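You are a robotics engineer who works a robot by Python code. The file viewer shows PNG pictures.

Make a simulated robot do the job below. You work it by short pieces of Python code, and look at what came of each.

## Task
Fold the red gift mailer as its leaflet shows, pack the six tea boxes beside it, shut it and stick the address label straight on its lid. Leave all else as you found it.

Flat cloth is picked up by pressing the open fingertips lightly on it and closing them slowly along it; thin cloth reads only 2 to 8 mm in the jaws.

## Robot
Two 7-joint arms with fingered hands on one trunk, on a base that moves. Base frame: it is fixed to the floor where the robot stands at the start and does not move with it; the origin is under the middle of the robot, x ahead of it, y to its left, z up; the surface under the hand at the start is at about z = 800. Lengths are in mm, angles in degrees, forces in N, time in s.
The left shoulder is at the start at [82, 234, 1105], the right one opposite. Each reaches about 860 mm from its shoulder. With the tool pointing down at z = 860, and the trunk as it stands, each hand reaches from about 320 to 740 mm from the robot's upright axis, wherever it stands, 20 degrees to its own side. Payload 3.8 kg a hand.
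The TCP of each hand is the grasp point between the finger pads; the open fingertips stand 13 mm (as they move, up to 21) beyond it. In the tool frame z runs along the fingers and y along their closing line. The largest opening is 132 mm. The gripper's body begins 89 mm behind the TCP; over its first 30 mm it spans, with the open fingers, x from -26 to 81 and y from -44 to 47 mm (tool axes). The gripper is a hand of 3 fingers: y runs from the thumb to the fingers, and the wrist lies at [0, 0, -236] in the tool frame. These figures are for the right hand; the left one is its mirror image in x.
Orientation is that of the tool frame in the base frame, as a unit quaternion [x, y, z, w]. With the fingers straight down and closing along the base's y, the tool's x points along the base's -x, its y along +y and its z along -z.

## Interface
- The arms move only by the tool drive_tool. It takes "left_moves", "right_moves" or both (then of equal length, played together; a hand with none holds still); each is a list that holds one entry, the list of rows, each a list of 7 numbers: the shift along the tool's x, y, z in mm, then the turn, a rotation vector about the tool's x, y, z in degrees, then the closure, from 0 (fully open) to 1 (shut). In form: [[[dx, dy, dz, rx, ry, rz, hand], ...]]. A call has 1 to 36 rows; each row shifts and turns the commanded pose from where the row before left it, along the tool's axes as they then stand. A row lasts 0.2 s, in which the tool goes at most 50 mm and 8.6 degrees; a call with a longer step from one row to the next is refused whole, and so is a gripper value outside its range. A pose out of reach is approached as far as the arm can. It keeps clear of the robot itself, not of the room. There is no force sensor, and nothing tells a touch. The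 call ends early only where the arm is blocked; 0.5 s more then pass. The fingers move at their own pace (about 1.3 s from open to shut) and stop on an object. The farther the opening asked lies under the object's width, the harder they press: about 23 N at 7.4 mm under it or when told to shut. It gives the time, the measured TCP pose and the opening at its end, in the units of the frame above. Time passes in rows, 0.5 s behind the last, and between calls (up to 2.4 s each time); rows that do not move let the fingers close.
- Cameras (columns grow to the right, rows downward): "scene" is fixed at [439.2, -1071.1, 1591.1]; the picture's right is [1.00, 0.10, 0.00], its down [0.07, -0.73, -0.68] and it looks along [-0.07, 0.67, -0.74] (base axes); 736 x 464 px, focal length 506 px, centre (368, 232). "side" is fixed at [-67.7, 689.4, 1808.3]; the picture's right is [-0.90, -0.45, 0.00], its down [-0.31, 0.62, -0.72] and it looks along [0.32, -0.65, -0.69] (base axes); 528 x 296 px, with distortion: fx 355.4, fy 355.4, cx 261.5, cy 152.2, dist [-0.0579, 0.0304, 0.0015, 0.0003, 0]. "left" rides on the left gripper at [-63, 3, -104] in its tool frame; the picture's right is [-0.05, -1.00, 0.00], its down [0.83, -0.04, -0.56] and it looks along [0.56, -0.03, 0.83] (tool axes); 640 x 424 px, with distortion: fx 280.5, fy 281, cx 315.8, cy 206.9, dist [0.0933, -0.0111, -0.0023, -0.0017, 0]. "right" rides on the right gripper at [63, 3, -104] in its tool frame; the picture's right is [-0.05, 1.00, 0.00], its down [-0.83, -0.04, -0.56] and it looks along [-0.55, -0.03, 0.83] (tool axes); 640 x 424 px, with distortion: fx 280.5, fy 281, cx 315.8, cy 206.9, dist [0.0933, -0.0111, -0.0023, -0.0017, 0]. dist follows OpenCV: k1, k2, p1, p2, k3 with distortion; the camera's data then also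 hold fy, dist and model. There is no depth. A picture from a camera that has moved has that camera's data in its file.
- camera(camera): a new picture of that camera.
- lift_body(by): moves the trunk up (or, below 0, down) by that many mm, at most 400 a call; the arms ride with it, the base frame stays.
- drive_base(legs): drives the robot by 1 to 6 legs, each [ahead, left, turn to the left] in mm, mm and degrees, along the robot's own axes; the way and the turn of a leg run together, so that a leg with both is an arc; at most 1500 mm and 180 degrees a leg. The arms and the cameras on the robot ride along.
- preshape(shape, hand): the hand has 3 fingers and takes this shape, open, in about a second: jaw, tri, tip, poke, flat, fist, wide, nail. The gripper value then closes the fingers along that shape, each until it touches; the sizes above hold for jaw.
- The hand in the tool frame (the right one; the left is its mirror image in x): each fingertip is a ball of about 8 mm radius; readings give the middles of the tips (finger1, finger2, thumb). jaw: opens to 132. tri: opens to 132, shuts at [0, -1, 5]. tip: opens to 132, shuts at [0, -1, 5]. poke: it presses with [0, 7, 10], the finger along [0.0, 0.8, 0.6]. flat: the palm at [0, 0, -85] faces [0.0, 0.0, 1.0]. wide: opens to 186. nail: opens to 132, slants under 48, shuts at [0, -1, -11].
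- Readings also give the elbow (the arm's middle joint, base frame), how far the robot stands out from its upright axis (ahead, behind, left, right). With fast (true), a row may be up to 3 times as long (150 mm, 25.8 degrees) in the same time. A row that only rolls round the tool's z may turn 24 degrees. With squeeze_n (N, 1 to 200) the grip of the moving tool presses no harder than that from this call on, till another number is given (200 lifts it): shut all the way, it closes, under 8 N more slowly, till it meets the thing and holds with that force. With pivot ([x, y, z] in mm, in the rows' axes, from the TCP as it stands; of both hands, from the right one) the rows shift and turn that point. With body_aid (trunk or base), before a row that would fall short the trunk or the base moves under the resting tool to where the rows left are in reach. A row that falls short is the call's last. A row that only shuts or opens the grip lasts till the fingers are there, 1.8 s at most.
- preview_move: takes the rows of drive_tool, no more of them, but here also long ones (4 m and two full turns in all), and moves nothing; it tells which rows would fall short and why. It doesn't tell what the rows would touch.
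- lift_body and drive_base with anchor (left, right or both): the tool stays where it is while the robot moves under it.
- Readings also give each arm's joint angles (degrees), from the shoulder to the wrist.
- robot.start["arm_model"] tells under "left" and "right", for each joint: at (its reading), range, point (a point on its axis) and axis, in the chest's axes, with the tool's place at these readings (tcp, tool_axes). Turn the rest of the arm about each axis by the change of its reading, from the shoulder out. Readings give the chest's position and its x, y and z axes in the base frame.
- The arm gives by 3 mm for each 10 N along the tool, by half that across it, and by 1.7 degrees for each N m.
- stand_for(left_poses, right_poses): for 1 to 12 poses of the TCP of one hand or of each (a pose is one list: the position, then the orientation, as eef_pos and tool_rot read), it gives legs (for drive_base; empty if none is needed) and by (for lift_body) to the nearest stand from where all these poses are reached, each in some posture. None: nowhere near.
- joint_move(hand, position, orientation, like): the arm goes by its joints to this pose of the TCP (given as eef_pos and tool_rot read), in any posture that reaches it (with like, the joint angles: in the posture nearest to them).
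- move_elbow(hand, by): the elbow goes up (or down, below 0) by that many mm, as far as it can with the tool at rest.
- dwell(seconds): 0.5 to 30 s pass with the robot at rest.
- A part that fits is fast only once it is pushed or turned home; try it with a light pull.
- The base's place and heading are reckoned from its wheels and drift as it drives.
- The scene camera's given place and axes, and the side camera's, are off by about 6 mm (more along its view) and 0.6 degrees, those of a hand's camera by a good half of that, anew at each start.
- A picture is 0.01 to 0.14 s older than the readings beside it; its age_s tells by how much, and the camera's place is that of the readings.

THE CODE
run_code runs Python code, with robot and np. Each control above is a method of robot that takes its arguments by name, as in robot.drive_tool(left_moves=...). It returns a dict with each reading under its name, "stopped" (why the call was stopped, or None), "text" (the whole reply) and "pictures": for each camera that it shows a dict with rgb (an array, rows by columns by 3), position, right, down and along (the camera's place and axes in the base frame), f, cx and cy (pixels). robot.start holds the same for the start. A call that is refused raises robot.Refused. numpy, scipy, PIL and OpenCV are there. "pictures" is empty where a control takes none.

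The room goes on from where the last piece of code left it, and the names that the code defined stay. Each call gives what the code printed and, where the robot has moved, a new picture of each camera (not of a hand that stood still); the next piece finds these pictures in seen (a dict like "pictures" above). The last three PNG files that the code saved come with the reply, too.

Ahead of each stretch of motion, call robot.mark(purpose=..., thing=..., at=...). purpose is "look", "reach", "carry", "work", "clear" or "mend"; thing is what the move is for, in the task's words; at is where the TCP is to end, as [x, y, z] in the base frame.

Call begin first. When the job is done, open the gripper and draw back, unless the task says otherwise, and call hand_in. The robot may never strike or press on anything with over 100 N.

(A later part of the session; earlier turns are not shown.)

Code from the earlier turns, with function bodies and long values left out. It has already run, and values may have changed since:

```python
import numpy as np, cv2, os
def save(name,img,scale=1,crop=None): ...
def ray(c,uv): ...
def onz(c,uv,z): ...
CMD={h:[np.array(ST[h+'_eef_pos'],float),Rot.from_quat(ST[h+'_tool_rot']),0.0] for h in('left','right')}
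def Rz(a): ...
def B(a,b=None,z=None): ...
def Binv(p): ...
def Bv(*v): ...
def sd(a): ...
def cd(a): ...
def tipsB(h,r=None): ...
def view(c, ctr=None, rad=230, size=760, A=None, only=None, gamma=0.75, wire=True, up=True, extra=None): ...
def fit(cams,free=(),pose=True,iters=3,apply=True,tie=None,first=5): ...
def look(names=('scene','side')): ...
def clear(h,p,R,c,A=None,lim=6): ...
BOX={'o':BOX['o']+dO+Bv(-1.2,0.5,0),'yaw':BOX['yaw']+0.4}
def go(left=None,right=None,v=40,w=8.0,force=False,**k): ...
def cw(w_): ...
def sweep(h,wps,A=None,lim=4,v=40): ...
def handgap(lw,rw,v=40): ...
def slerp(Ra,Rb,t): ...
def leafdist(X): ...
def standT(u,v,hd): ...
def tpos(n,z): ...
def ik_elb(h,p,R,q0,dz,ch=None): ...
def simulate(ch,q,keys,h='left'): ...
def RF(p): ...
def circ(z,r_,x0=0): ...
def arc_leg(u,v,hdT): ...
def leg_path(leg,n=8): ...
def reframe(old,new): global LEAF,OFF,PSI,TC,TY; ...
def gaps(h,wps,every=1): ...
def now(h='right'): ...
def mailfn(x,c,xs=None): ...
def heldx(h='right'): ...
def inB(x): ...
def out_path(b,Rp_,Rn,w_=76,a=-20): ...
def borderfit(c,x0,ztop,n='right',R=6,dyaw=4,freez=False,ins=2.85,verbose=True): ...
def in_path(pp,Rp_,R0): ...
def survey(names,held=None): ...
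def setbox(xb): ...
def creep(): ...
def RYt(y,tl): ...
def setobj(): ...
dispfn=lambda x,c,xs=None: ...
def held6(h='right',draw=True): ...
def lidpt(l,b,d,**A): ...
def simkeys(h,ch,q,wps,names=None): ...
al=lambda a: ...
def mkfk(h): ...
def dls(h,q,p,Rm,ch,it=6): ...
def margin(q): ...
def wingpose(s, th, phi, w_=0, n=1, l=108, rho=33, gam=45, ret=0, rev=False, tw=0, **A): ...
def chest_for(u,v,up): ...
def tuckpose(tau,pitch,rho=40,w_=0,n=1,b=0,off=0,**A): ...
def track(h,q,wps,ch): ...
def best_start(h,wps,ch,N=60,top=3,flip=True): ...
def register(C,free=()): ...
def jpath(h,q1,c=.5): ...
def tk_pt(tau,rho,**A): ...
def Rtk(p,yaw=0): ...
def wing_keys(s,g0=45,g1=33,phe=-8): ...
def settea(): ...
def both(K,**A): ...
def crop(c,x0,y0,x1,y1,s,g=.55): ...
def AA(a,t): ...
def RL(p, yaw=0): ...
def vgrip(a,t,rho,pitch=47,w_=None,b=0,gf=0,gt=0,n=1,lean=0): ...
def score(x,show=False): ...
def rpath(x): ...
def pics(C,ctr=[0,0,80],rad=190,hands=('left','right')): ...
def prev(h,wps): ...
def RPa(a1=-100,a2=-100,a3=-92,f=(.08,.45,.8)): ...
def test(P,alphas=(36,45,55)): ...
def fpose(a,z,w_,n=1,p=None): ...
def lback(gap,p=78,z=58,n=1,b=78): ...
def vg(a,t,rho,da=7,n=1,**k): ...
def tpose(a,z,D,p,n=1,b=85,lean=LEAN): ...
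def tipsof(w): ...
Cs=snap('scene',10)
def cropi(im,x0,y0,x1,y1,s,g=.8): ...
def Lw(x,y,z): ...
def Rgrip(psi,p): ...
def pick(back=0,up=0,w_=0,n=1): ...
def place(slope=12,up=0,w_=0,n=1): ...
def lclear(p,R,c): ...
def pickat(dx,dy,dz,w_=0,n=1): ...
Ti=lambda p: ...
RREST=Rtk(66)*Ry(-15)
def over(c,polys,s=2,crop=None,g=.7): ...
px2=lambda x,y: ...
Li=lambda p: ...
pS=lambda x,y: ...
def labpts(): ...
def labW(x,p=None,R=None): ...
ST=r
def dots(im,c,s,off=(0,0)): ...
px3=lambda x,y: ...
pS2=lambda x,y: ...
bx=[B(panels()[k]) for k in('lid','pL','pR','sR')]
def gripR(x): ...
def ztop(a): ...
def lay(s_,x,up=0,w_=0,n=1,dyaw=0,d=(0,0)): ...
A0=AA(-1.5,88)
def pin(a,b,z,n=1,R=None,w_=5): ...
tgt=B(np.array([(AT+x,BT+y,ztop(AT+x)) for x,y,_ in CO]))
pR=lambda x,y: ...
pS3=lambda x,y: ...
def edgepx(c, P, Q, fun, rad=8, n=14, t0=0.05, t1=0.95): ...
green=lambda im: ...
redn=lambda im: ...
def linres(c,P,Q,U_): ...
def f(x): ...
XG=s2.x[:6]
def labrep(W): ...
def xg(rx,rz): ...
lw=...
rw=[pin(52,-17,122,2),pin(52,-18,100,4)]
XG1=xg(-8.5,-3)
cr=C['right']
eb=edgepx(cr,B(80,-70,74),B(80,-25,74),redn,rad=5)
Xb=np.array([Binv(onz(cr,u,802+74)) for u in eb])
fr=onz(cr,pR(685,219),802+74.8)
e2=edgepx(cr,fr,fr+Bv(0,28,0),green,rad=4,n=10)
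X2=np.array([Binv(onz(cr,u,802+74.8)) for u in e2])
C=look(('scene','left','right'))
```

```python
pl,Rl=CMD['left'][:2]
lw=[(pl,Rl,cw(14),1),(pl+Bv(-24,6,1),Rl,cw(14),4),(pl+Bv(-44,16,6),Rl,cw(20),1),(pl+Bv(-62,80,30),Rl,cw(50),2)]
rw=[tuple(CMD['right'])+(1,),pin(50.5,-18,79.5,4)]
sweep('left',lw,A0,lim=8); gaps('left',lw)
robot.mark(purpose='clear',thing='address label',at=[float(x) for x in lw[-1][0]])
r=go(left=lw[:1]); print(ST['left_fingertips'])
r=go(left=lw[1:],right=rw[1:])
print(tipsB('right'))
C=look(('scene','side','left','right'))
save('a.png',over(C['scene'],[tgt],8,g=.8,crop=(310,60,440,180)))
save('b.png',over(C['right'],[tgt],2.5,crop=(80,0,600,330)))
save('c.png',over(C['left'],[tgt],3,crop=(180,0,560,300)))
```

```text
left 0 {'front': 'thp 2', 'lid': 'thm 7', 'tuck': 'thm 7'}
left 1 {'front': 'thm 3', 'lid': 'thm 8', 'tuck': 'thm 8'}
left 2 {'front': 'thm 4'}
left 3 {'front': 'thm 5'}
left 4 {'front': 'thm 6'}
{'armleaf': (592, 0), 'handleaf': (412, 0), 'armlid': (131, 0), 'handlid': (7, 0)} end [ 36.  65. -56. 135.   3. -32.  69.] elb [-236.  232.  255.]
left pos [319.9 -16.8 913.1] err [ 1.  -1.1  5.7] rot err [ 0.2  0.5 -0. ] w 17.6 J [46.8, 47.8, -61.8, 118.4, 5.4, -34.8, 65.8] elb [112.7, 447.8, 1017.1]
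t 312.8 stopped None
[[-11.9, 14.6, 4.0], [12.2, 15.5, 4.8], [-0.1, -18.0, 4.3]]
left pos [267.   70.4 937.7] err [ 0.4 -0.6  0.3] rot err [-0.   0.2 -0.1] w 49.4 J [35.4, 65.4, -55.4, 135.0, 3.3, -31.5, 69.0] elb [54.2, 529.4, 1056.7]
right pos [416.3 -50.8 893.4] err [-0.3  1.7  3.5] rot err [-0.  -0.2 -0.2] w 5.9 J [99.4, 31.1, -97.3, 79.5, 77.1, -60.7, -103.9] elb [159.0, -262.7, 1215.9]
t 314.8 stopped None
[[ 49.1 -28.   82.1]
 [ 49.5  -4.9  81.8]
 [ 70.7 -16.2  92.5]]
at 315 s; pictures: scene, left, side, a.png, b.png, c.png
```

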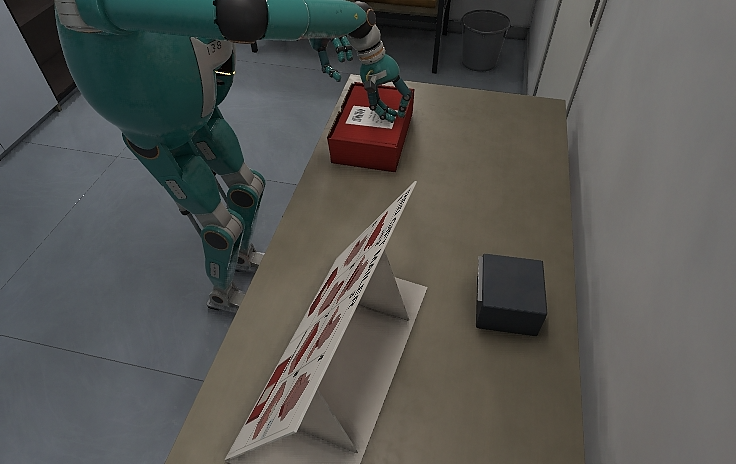

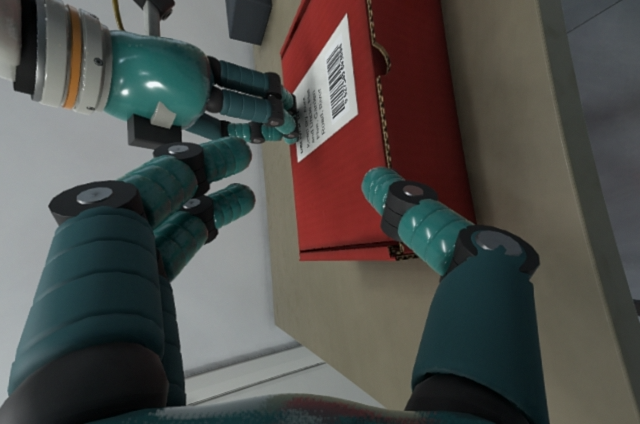

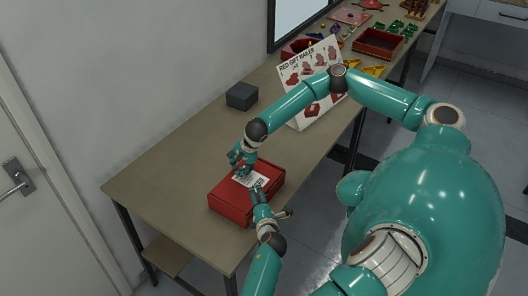

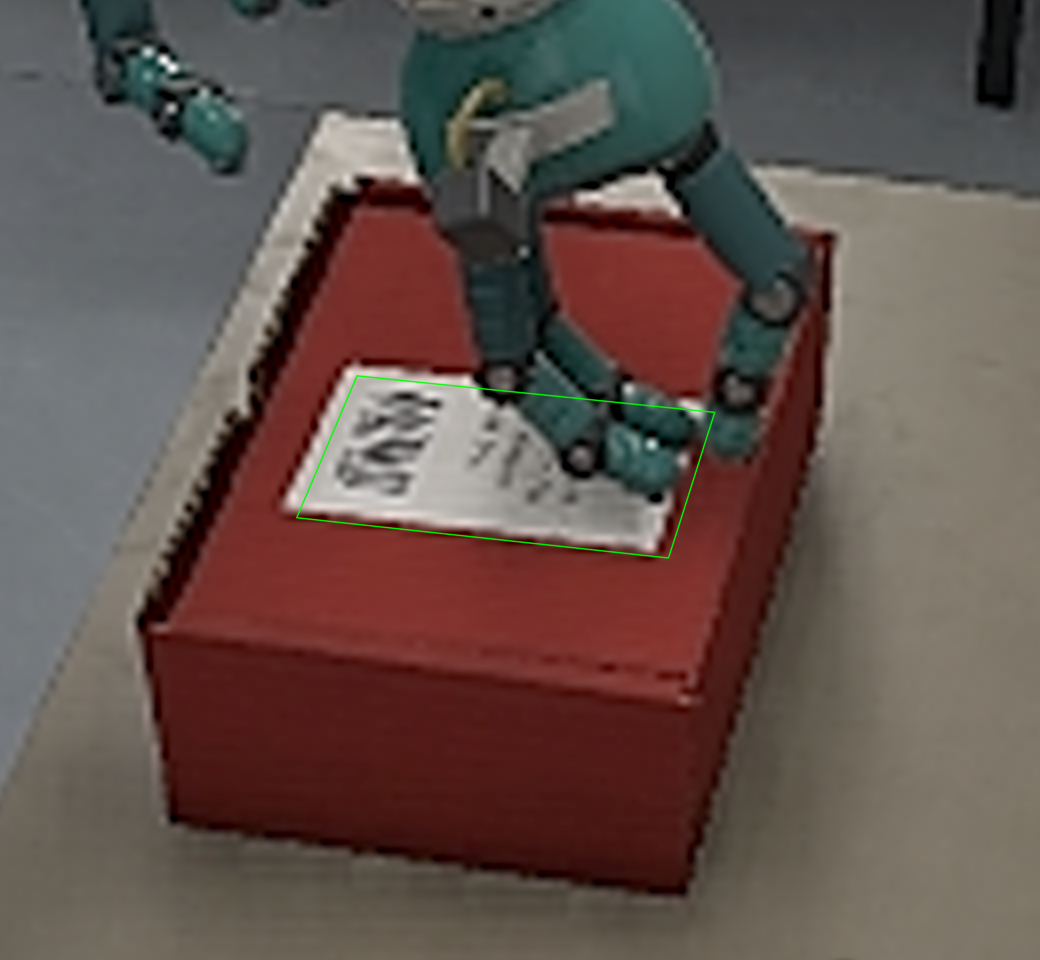

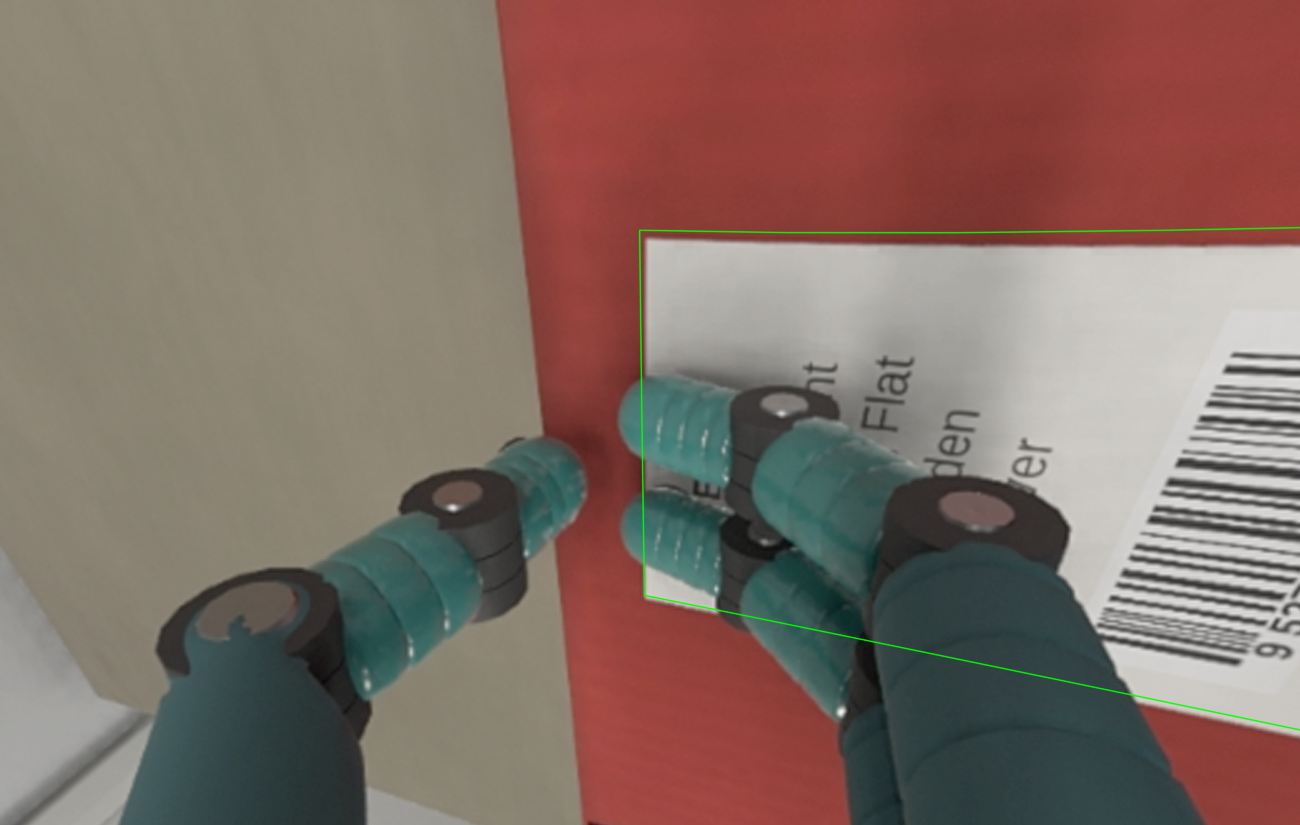

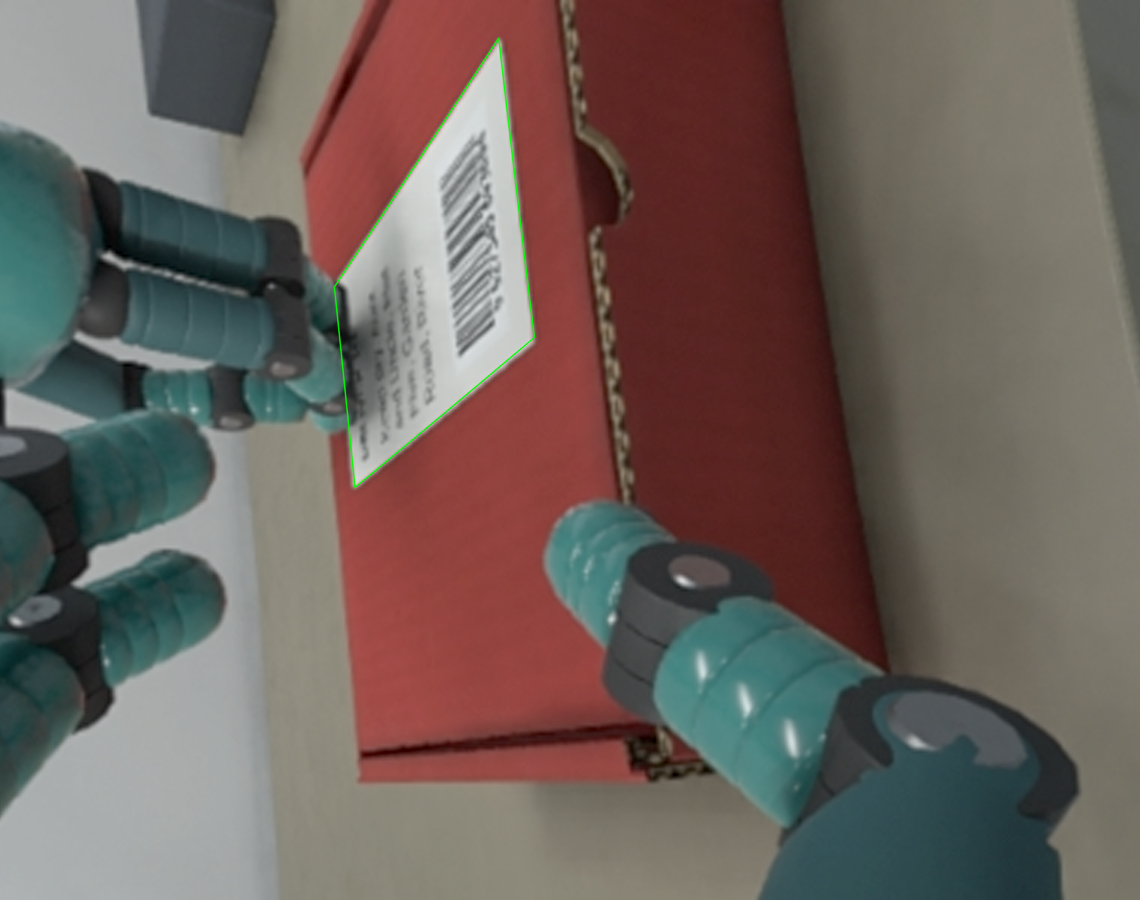

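```python
rw=[pin(42,-18,89,1),pin(8,-18,88,1),pin(2,-18,76,2),pin(2,-18,76,4),pin(-12,-18,77,3)]
print(handgap([tuple(CMD['left'])],rw).min())
robot.mark(purpose='work',thing='address label',at=[float(x) for x in rw[-1][0]])
r=go(right=rw)
print(tipsB('right'))
C=look(('scene','side','left','right'))
save('a.png',over(C['scene'],[tgt,bx[3]],8,g=.8,crop=(310,60,440,180)))
save('b.png',over(C['right'],[tgt],2.5,crop=(80,0,600,330)))
save('c.png',over(C['left'],[tgt],3,crop=(180,0,560,300)))
```

```text
50.0
right pos [355.  -42.7 890. ] err [0.5 2.5 2.6] rot err [ 0.  -0.3 -0. ] w 5.9 J [101.2, 35.0, -99.4, 95.7, 71.5, -62.5, -90.0] elb [156.8, -284.3, 1234.4]
t 317.4 stopped None
[[-11.6 -27.1  79.2]
 [-11.4  -3.5  79.8]
 [  8.9 -15.2  89.1]]
at 317 s; pictures: scene, right, side, a.png, b.png, c.png
```

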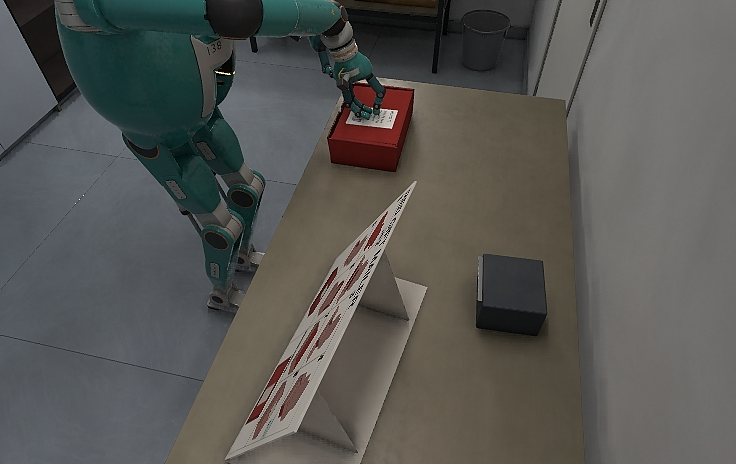

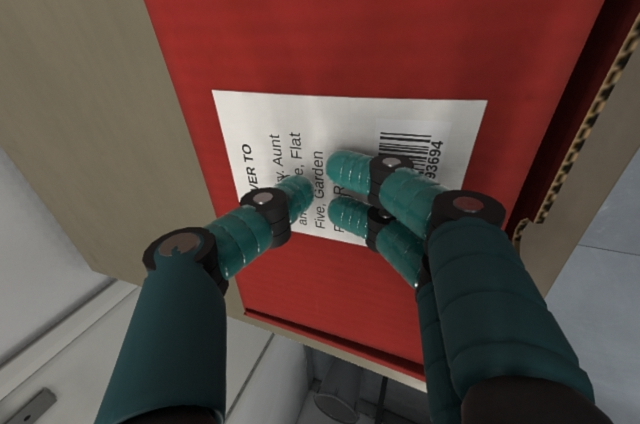

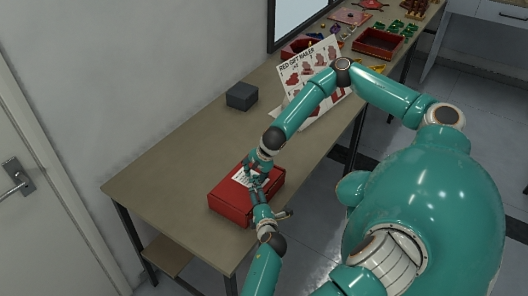

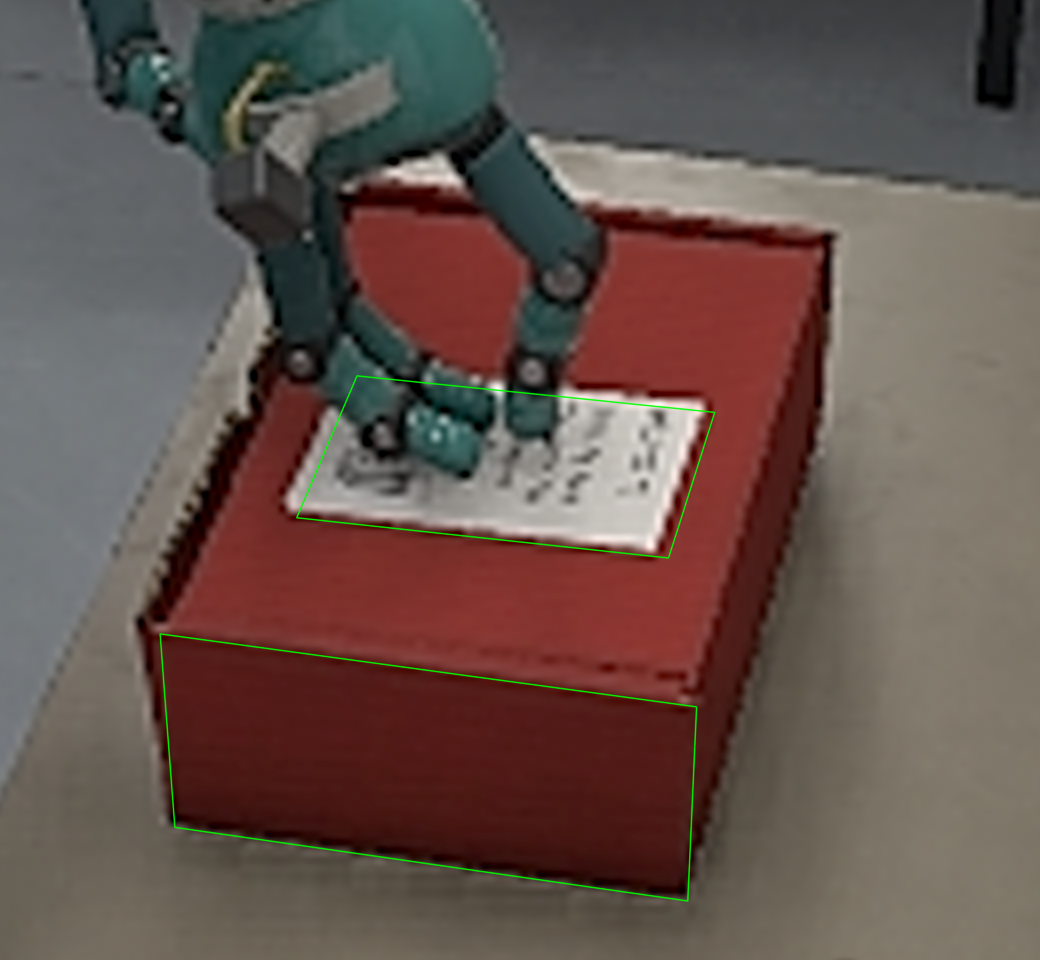

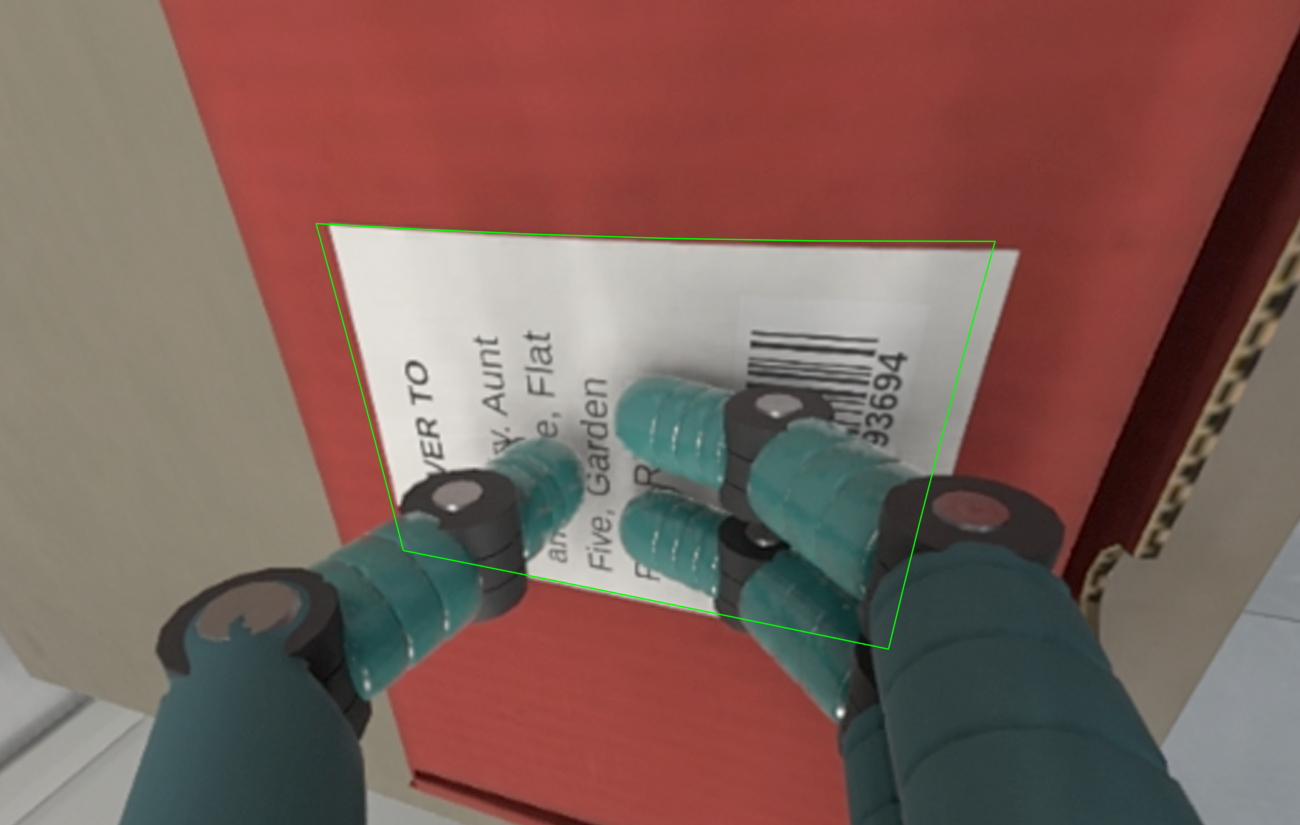

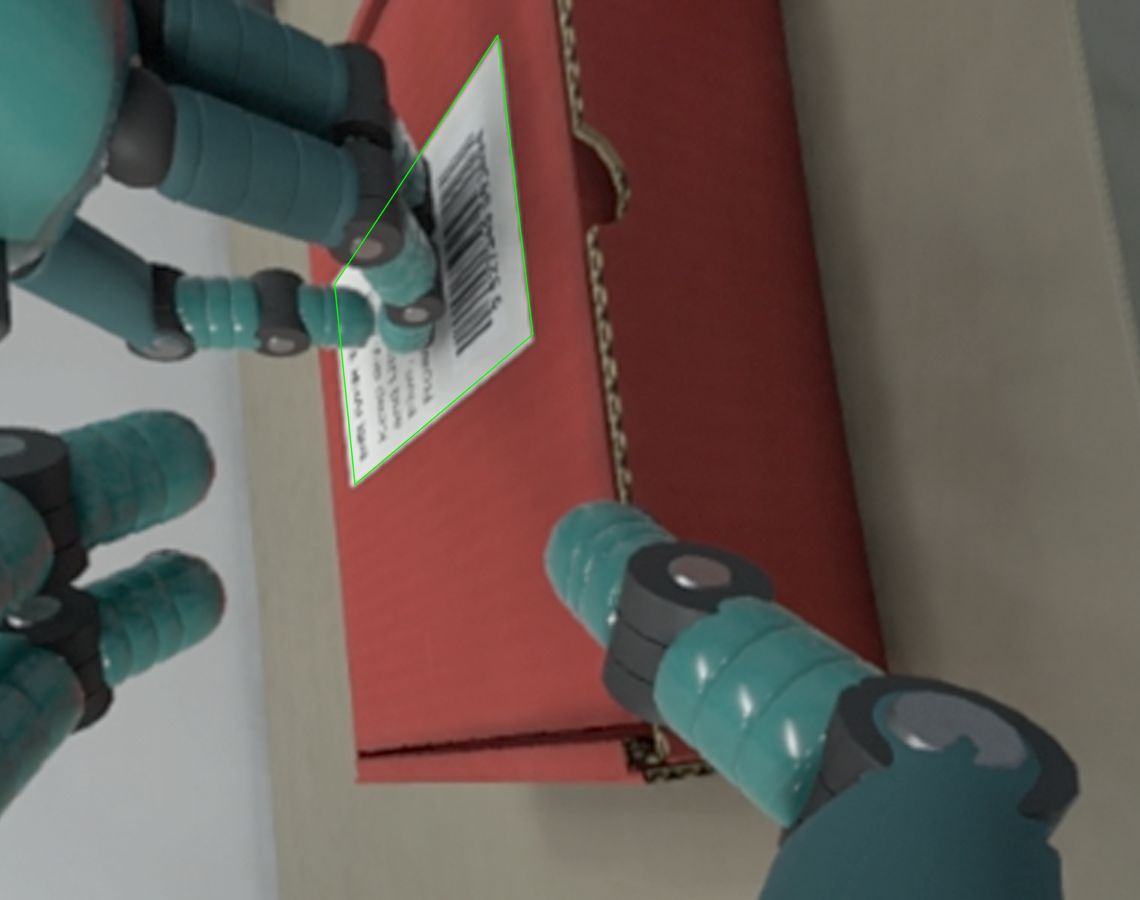

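```python
zc=lambda a:77+a*.04
rw=[pin(a,b,zc(a),n) for a,b,n in((-46,-24,3),(-46,-38,1),(46,-39,6),(47,0,3),(-46,1,6))]
pl,Rl=CMD['left'][:2]
lw=[(B(-105,170,160),slerp(Rl,Rz(BOX['yaw'])*Rgrip(-25,20),.5),cw(95),4),(B(-100,250,185),Rz(BOX['yaw'])*Rgrip(-25,20),0,4)]
print(handgap(lw,rw).min()); prev('left',lw); prev('right',rw); gaps('left',lw); sweep('left',lw,A0,lim=15)
print(clear('right',*rw[0][:3],A0,12),clear('right',*rw[-1][:3],A0,12))
```

```text
60.0
8 every row is in reach
19 every row is in reach
{'armleaf': (711, 0), 'handleaf': (529, 0), 'armlid': (238, 0), 'handlid': (43, 0)} end [ 11.  89. -30. 143. -10. -33.  88.] elb [-334.  286.  356.]
{'lid': 'f1tip -5'} {'lid': 'f1tip -5'}
at 317 s; pictures: scene, side
```

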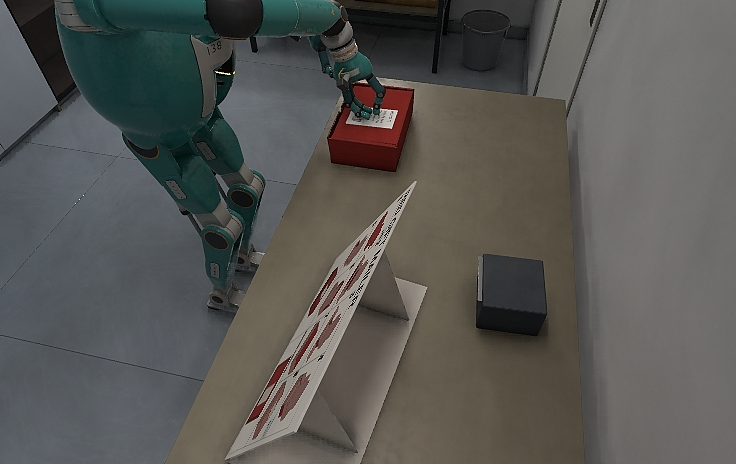

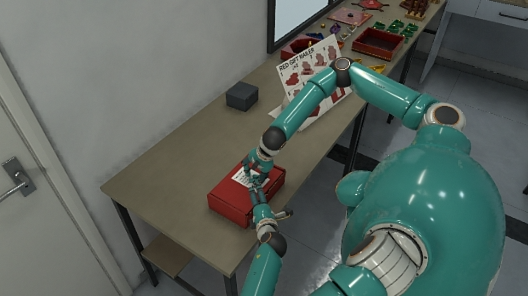

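```python
lw=[(B(-88,170,150),Rl,cw(95),3),(B(-65,260,160),Rl,0,3)]
gaps('left',lw); sweep('left',lw,A0,lim=15)
robot.mark(purpose='work',thing='address label',at=[float(x) for x in rw[-1][0]])
r=go(left=lw,right=rw)
print(tipsB('right'))
pr,Rr=CMD['right'][:2]
rw=[(pr+[0,0,35],Rr,cw(20),2),(B(-55,-70,175),slerp(Rr,RREST,.5),cw(80),3),(B(-62,-165,205),RREST,0,3)]
gaps('right',rw)
robot.mark(purpose='clear',thing='mailer',at=[float(x) for x in rw[-1][0]])
r=go(right=rw,squeeze_n=200)
C=look(('scene','side','left','right'))
save('a.png',np.hstack([view(C['scene'],[0,0,50],170,760,wire=False),view(C['side'],[0,0,50],170,760,wire=False)]))
save('b.png',over(C['right'],[],2))
save('c.png',over(C['left'],[],2))
```

```text
{'armleaf': (718, 0), 'handleaf': (534, 0), 'armlid': (237, 0), 'handlid': (38, 0)} end [ 24.  90. -42. 121.   8.   5.  76.] elb [-309.  283.  369.]
left pos [326.5 239.5 962.1] err [0.3 1.5 0.1] rot err [-0.   0.2 -0.1] w 131.7 J [24.1, 90.8, -42.3, 120.7, 10.0, 5.7, 74.2] elb [-12.4, 589.6, 1172.6]
right pos [323.  -20.4 888.9] err [0.1 2.  3.4] rot err [ 0.  -0.3 -0. ] w 6.0 J [102.4, 33.1, -99.6, 101.0, 69.6, -64.7, -82.6] elb [161.2, -269.4, 1235.2]
t 321.6 stopped None
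[[-46.   -8.7  78.1]
 [-45.8  14.9  78.7]
 [-25.5   3.2  88. ]]
{'armleaf': (349, 0), 'handleaf': (267, 7), 'armlid': (207, 0), 'handlid': (12, 0)} end [ 104.   79.  -95.  125.   82.  -50. -110.] elb [-167. -759.  492.]
right pos [ 277.9 -184.  1008.5] err [-2.   0.5  1.5] rot err [ 0.2  0.1 -0.2] w 106.7 J [102.5, 79.3, -93.6, 125.4, 81.8, -50.8, -109.8] elb [2.9, -460.8, 1297.0]
t 323.7 stopped None
at 324 s; pictures: scene, right, left, side, a.png, b.png, c.png
```

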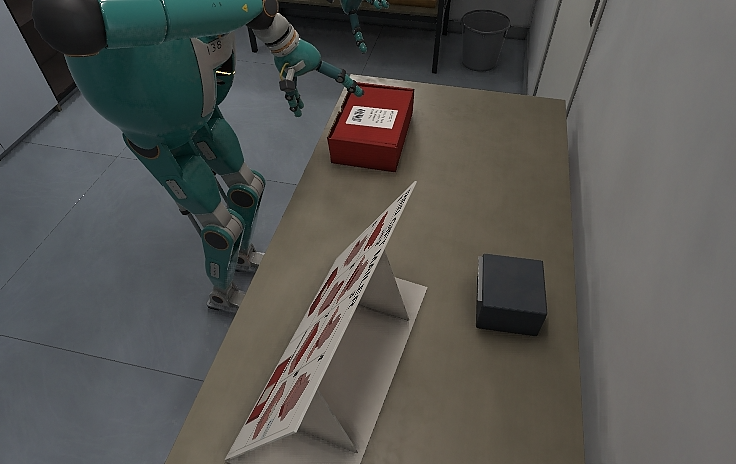

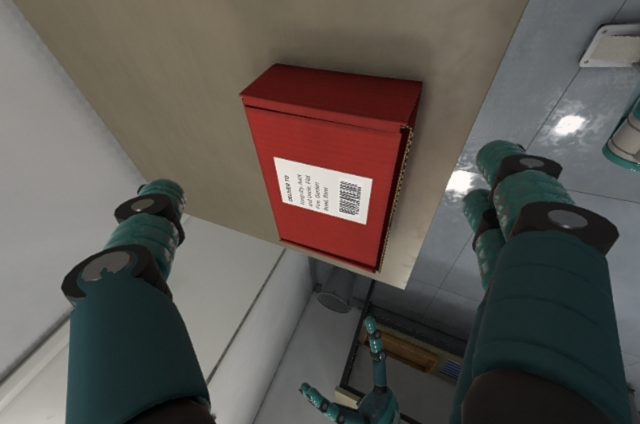

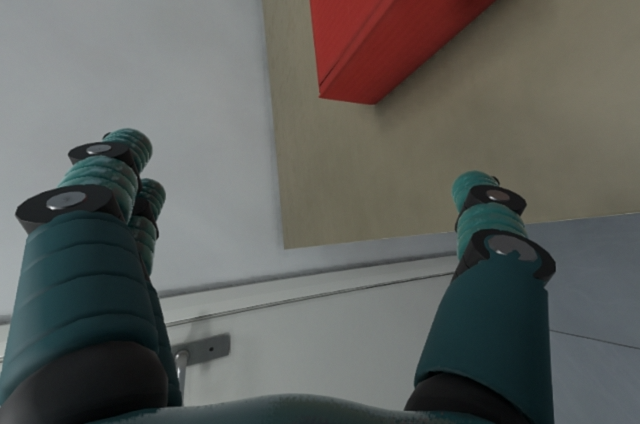

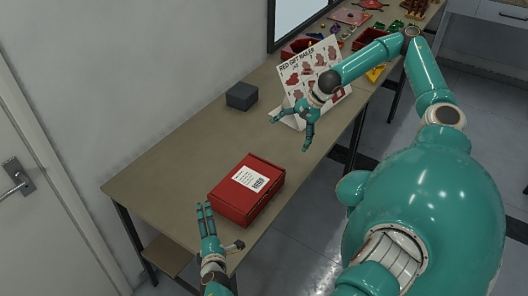

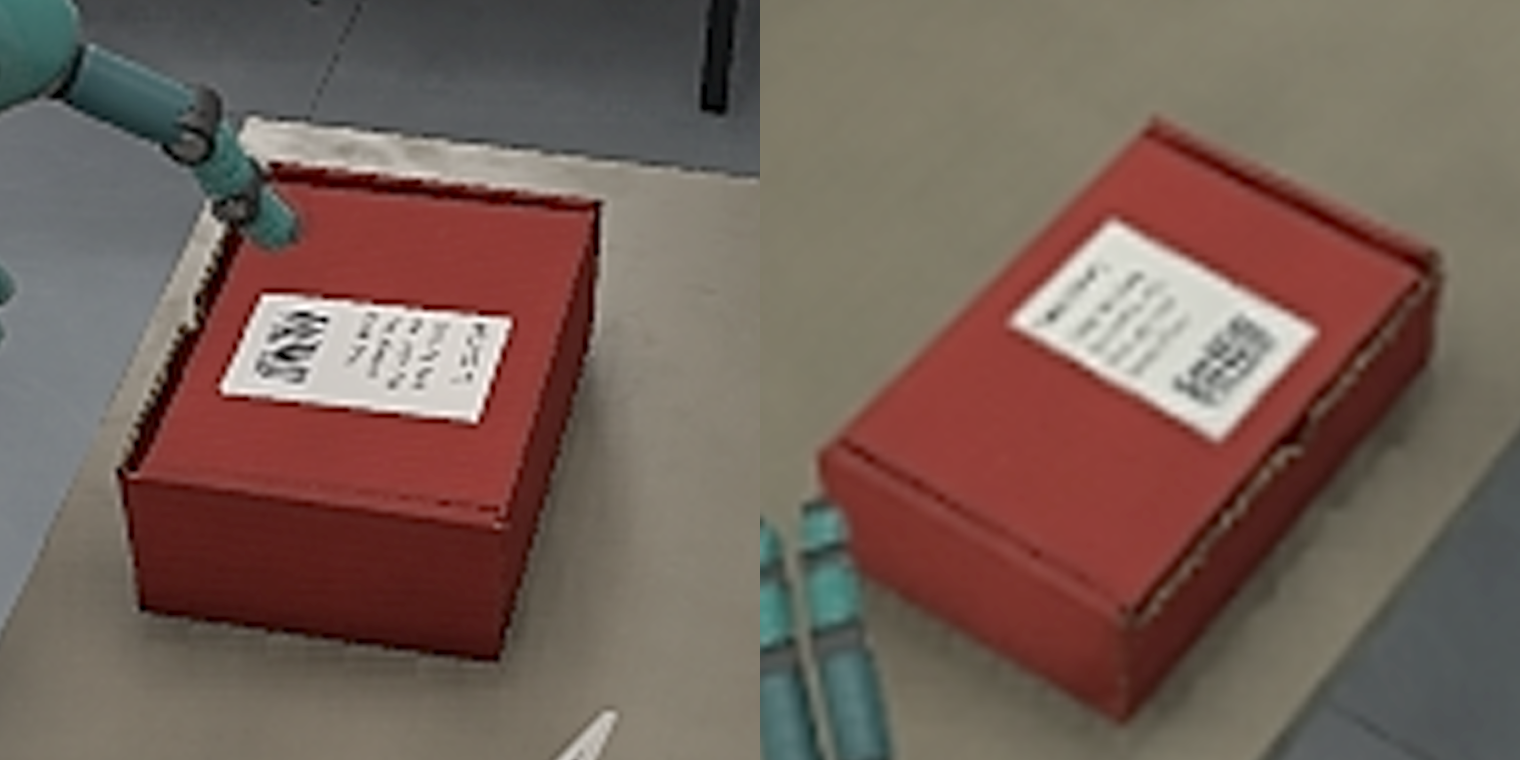

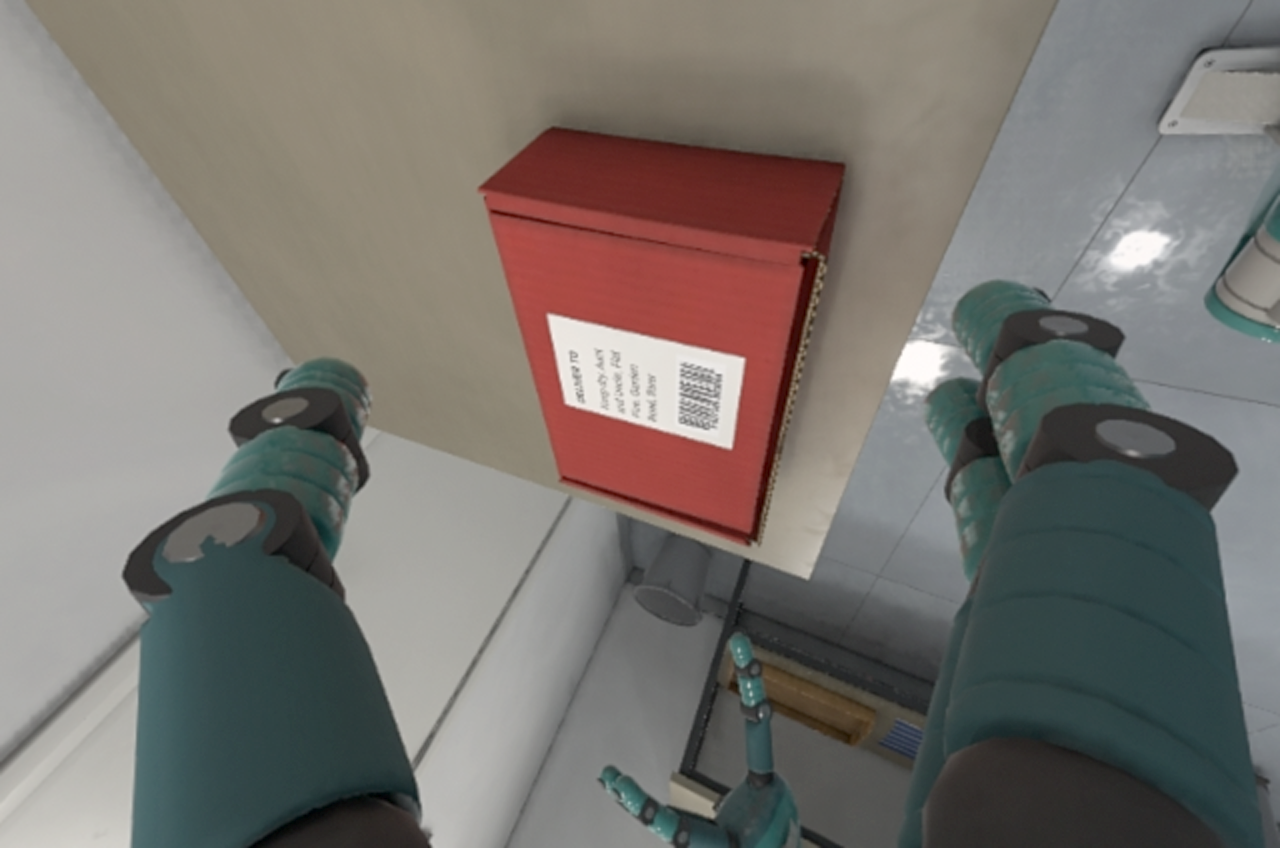

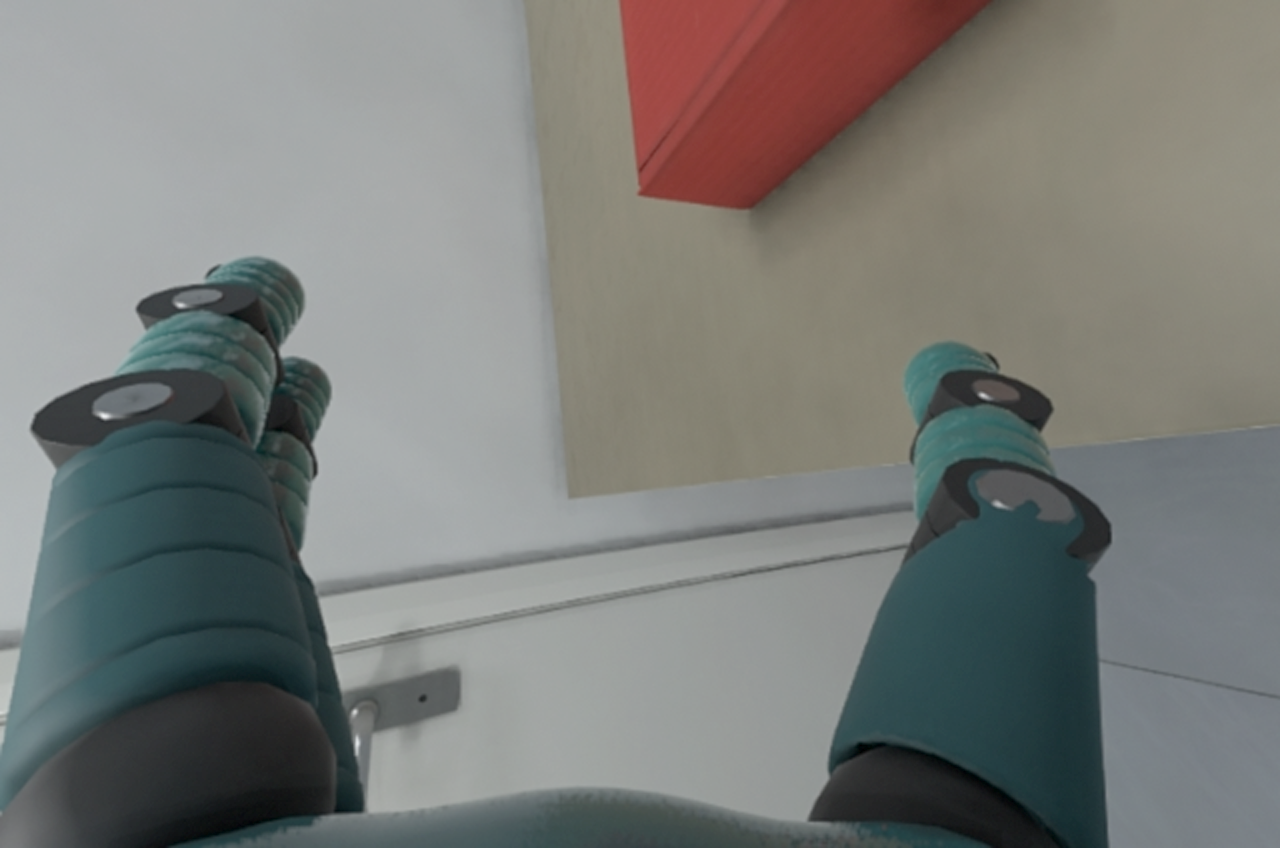

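```python
cr=C['right']; h2=lambda x,y:((x+.5)/2-.5,(y+.5)/2-.5)
def onlid(u):
    p,v=ray(cr,u); n_=Bv(-sd(2),0,cd(2)); return p+v*((B(79,0,74.8)-p)@n_)/(v@n_)
Lc=[onlid(h2(*u)) for u in((732,448),(565,404),(547,313),(745,358))]; print(Binv(np.array(Lc)).round(1),'centre',Binv(np.mean(Lc,0)).round(1))
for nm,P,Q,fn in(('label left',Lc[0],Lc[1],green),('label far',Lc[2],Lc[1],green),('label right',Lc[3],Lc[2],green),('label near',Lc[3],Lc[0],green),('lid back',B(79,-105,74),B(79,105,74),redn),('lid front',B(-77,-105,69.5),B(-77,105,69.5),lambda im:im[...,0])):
    X=Binv(np.array([onlid(u) for u in edgepx(cr,P,Q,fn,rad=2.5,n=20)])); d=X[-1]-X[0]
    ang=np.degrees(np.polyfit(X[:,0],X[:,1],1)[0]) if abs(d[0])>abs(d[1]) else -np.degrees(np.polyfit(X[:,1],X[:,0],1)[0])
    print(nm,X.mean(0).round(1),'yaw',round(ang,2))
fit(C,free=('front','back'),apply=False)
print(tipsB('left'),tipsB('right'))
print(np.abs(Cs['rgb'][230:345,470:560].astype(int)-C['scene']['rgb'][230:345,470:560]).mean(2)[75:,:].mean().round(1),np.abs(Cs['rgb'][200:460,225:430].astype(int)-C['scene']['rgb'][200:460,225:430]).mean().round(1))
save('a.png',np.hstack([robot.start['pictures']['scene']['rgb'],C['scene']['rgb']]))
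```

```text
[[-56.4  21.5  70.1]
 [ 58.5  21.6  74.1]
 [ 57.  -55.7  74. ]
 [-57.2 -54.2  70. ]] centre [  0.5 -16.7  72.1]
label left [ 1.1 22.  72.1] yaw -0.85
label far [ 58.  -16.9  74.1] yaw -0.79
label right [ -0.1 -55.   72. ] yaw -0.59
label near [-56.6 -16.3  70.1] yaw -0.64
lid back [78.8 -0.7 74.8] yaw 0.07
lid front [-76.3   0.2  69.4] yaw 0.16
pose [360.1 -27.8  -6.8] shift [-0.5 -0.  -0.1] {'front': (np.float64(87.1), np.float64(0.3)), 'back': (np.float64(88.0), np.float64(0.2))} n {'scene': 245, 'side': 259, 'left': 38, 'right': 158} med 0.94
[[-42.3 239.4 228.4]
 [-25.5 256.1 224.2]
 [-90.6 269.3  89.2]] [[-120.5 -173.7  171.6]
 [-123.1 -151.3  177.3]
 [  -0.8 -163.7  228.6]]
1.6 2.6
at 324 s; pictures: a.png
```

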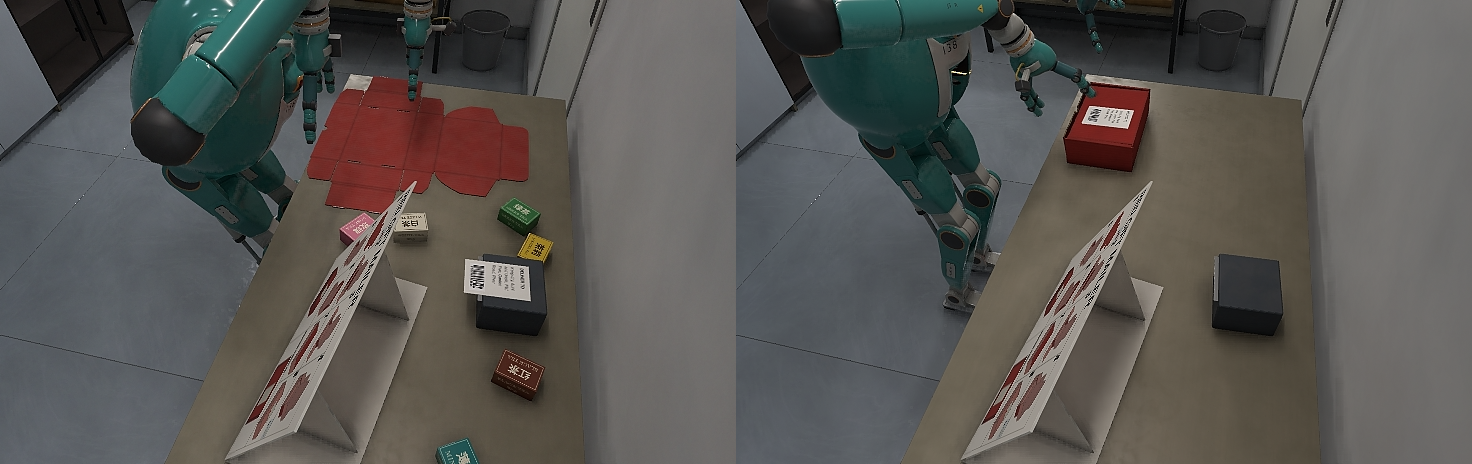

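Request:
hand_in()

```text
Handed in.
```

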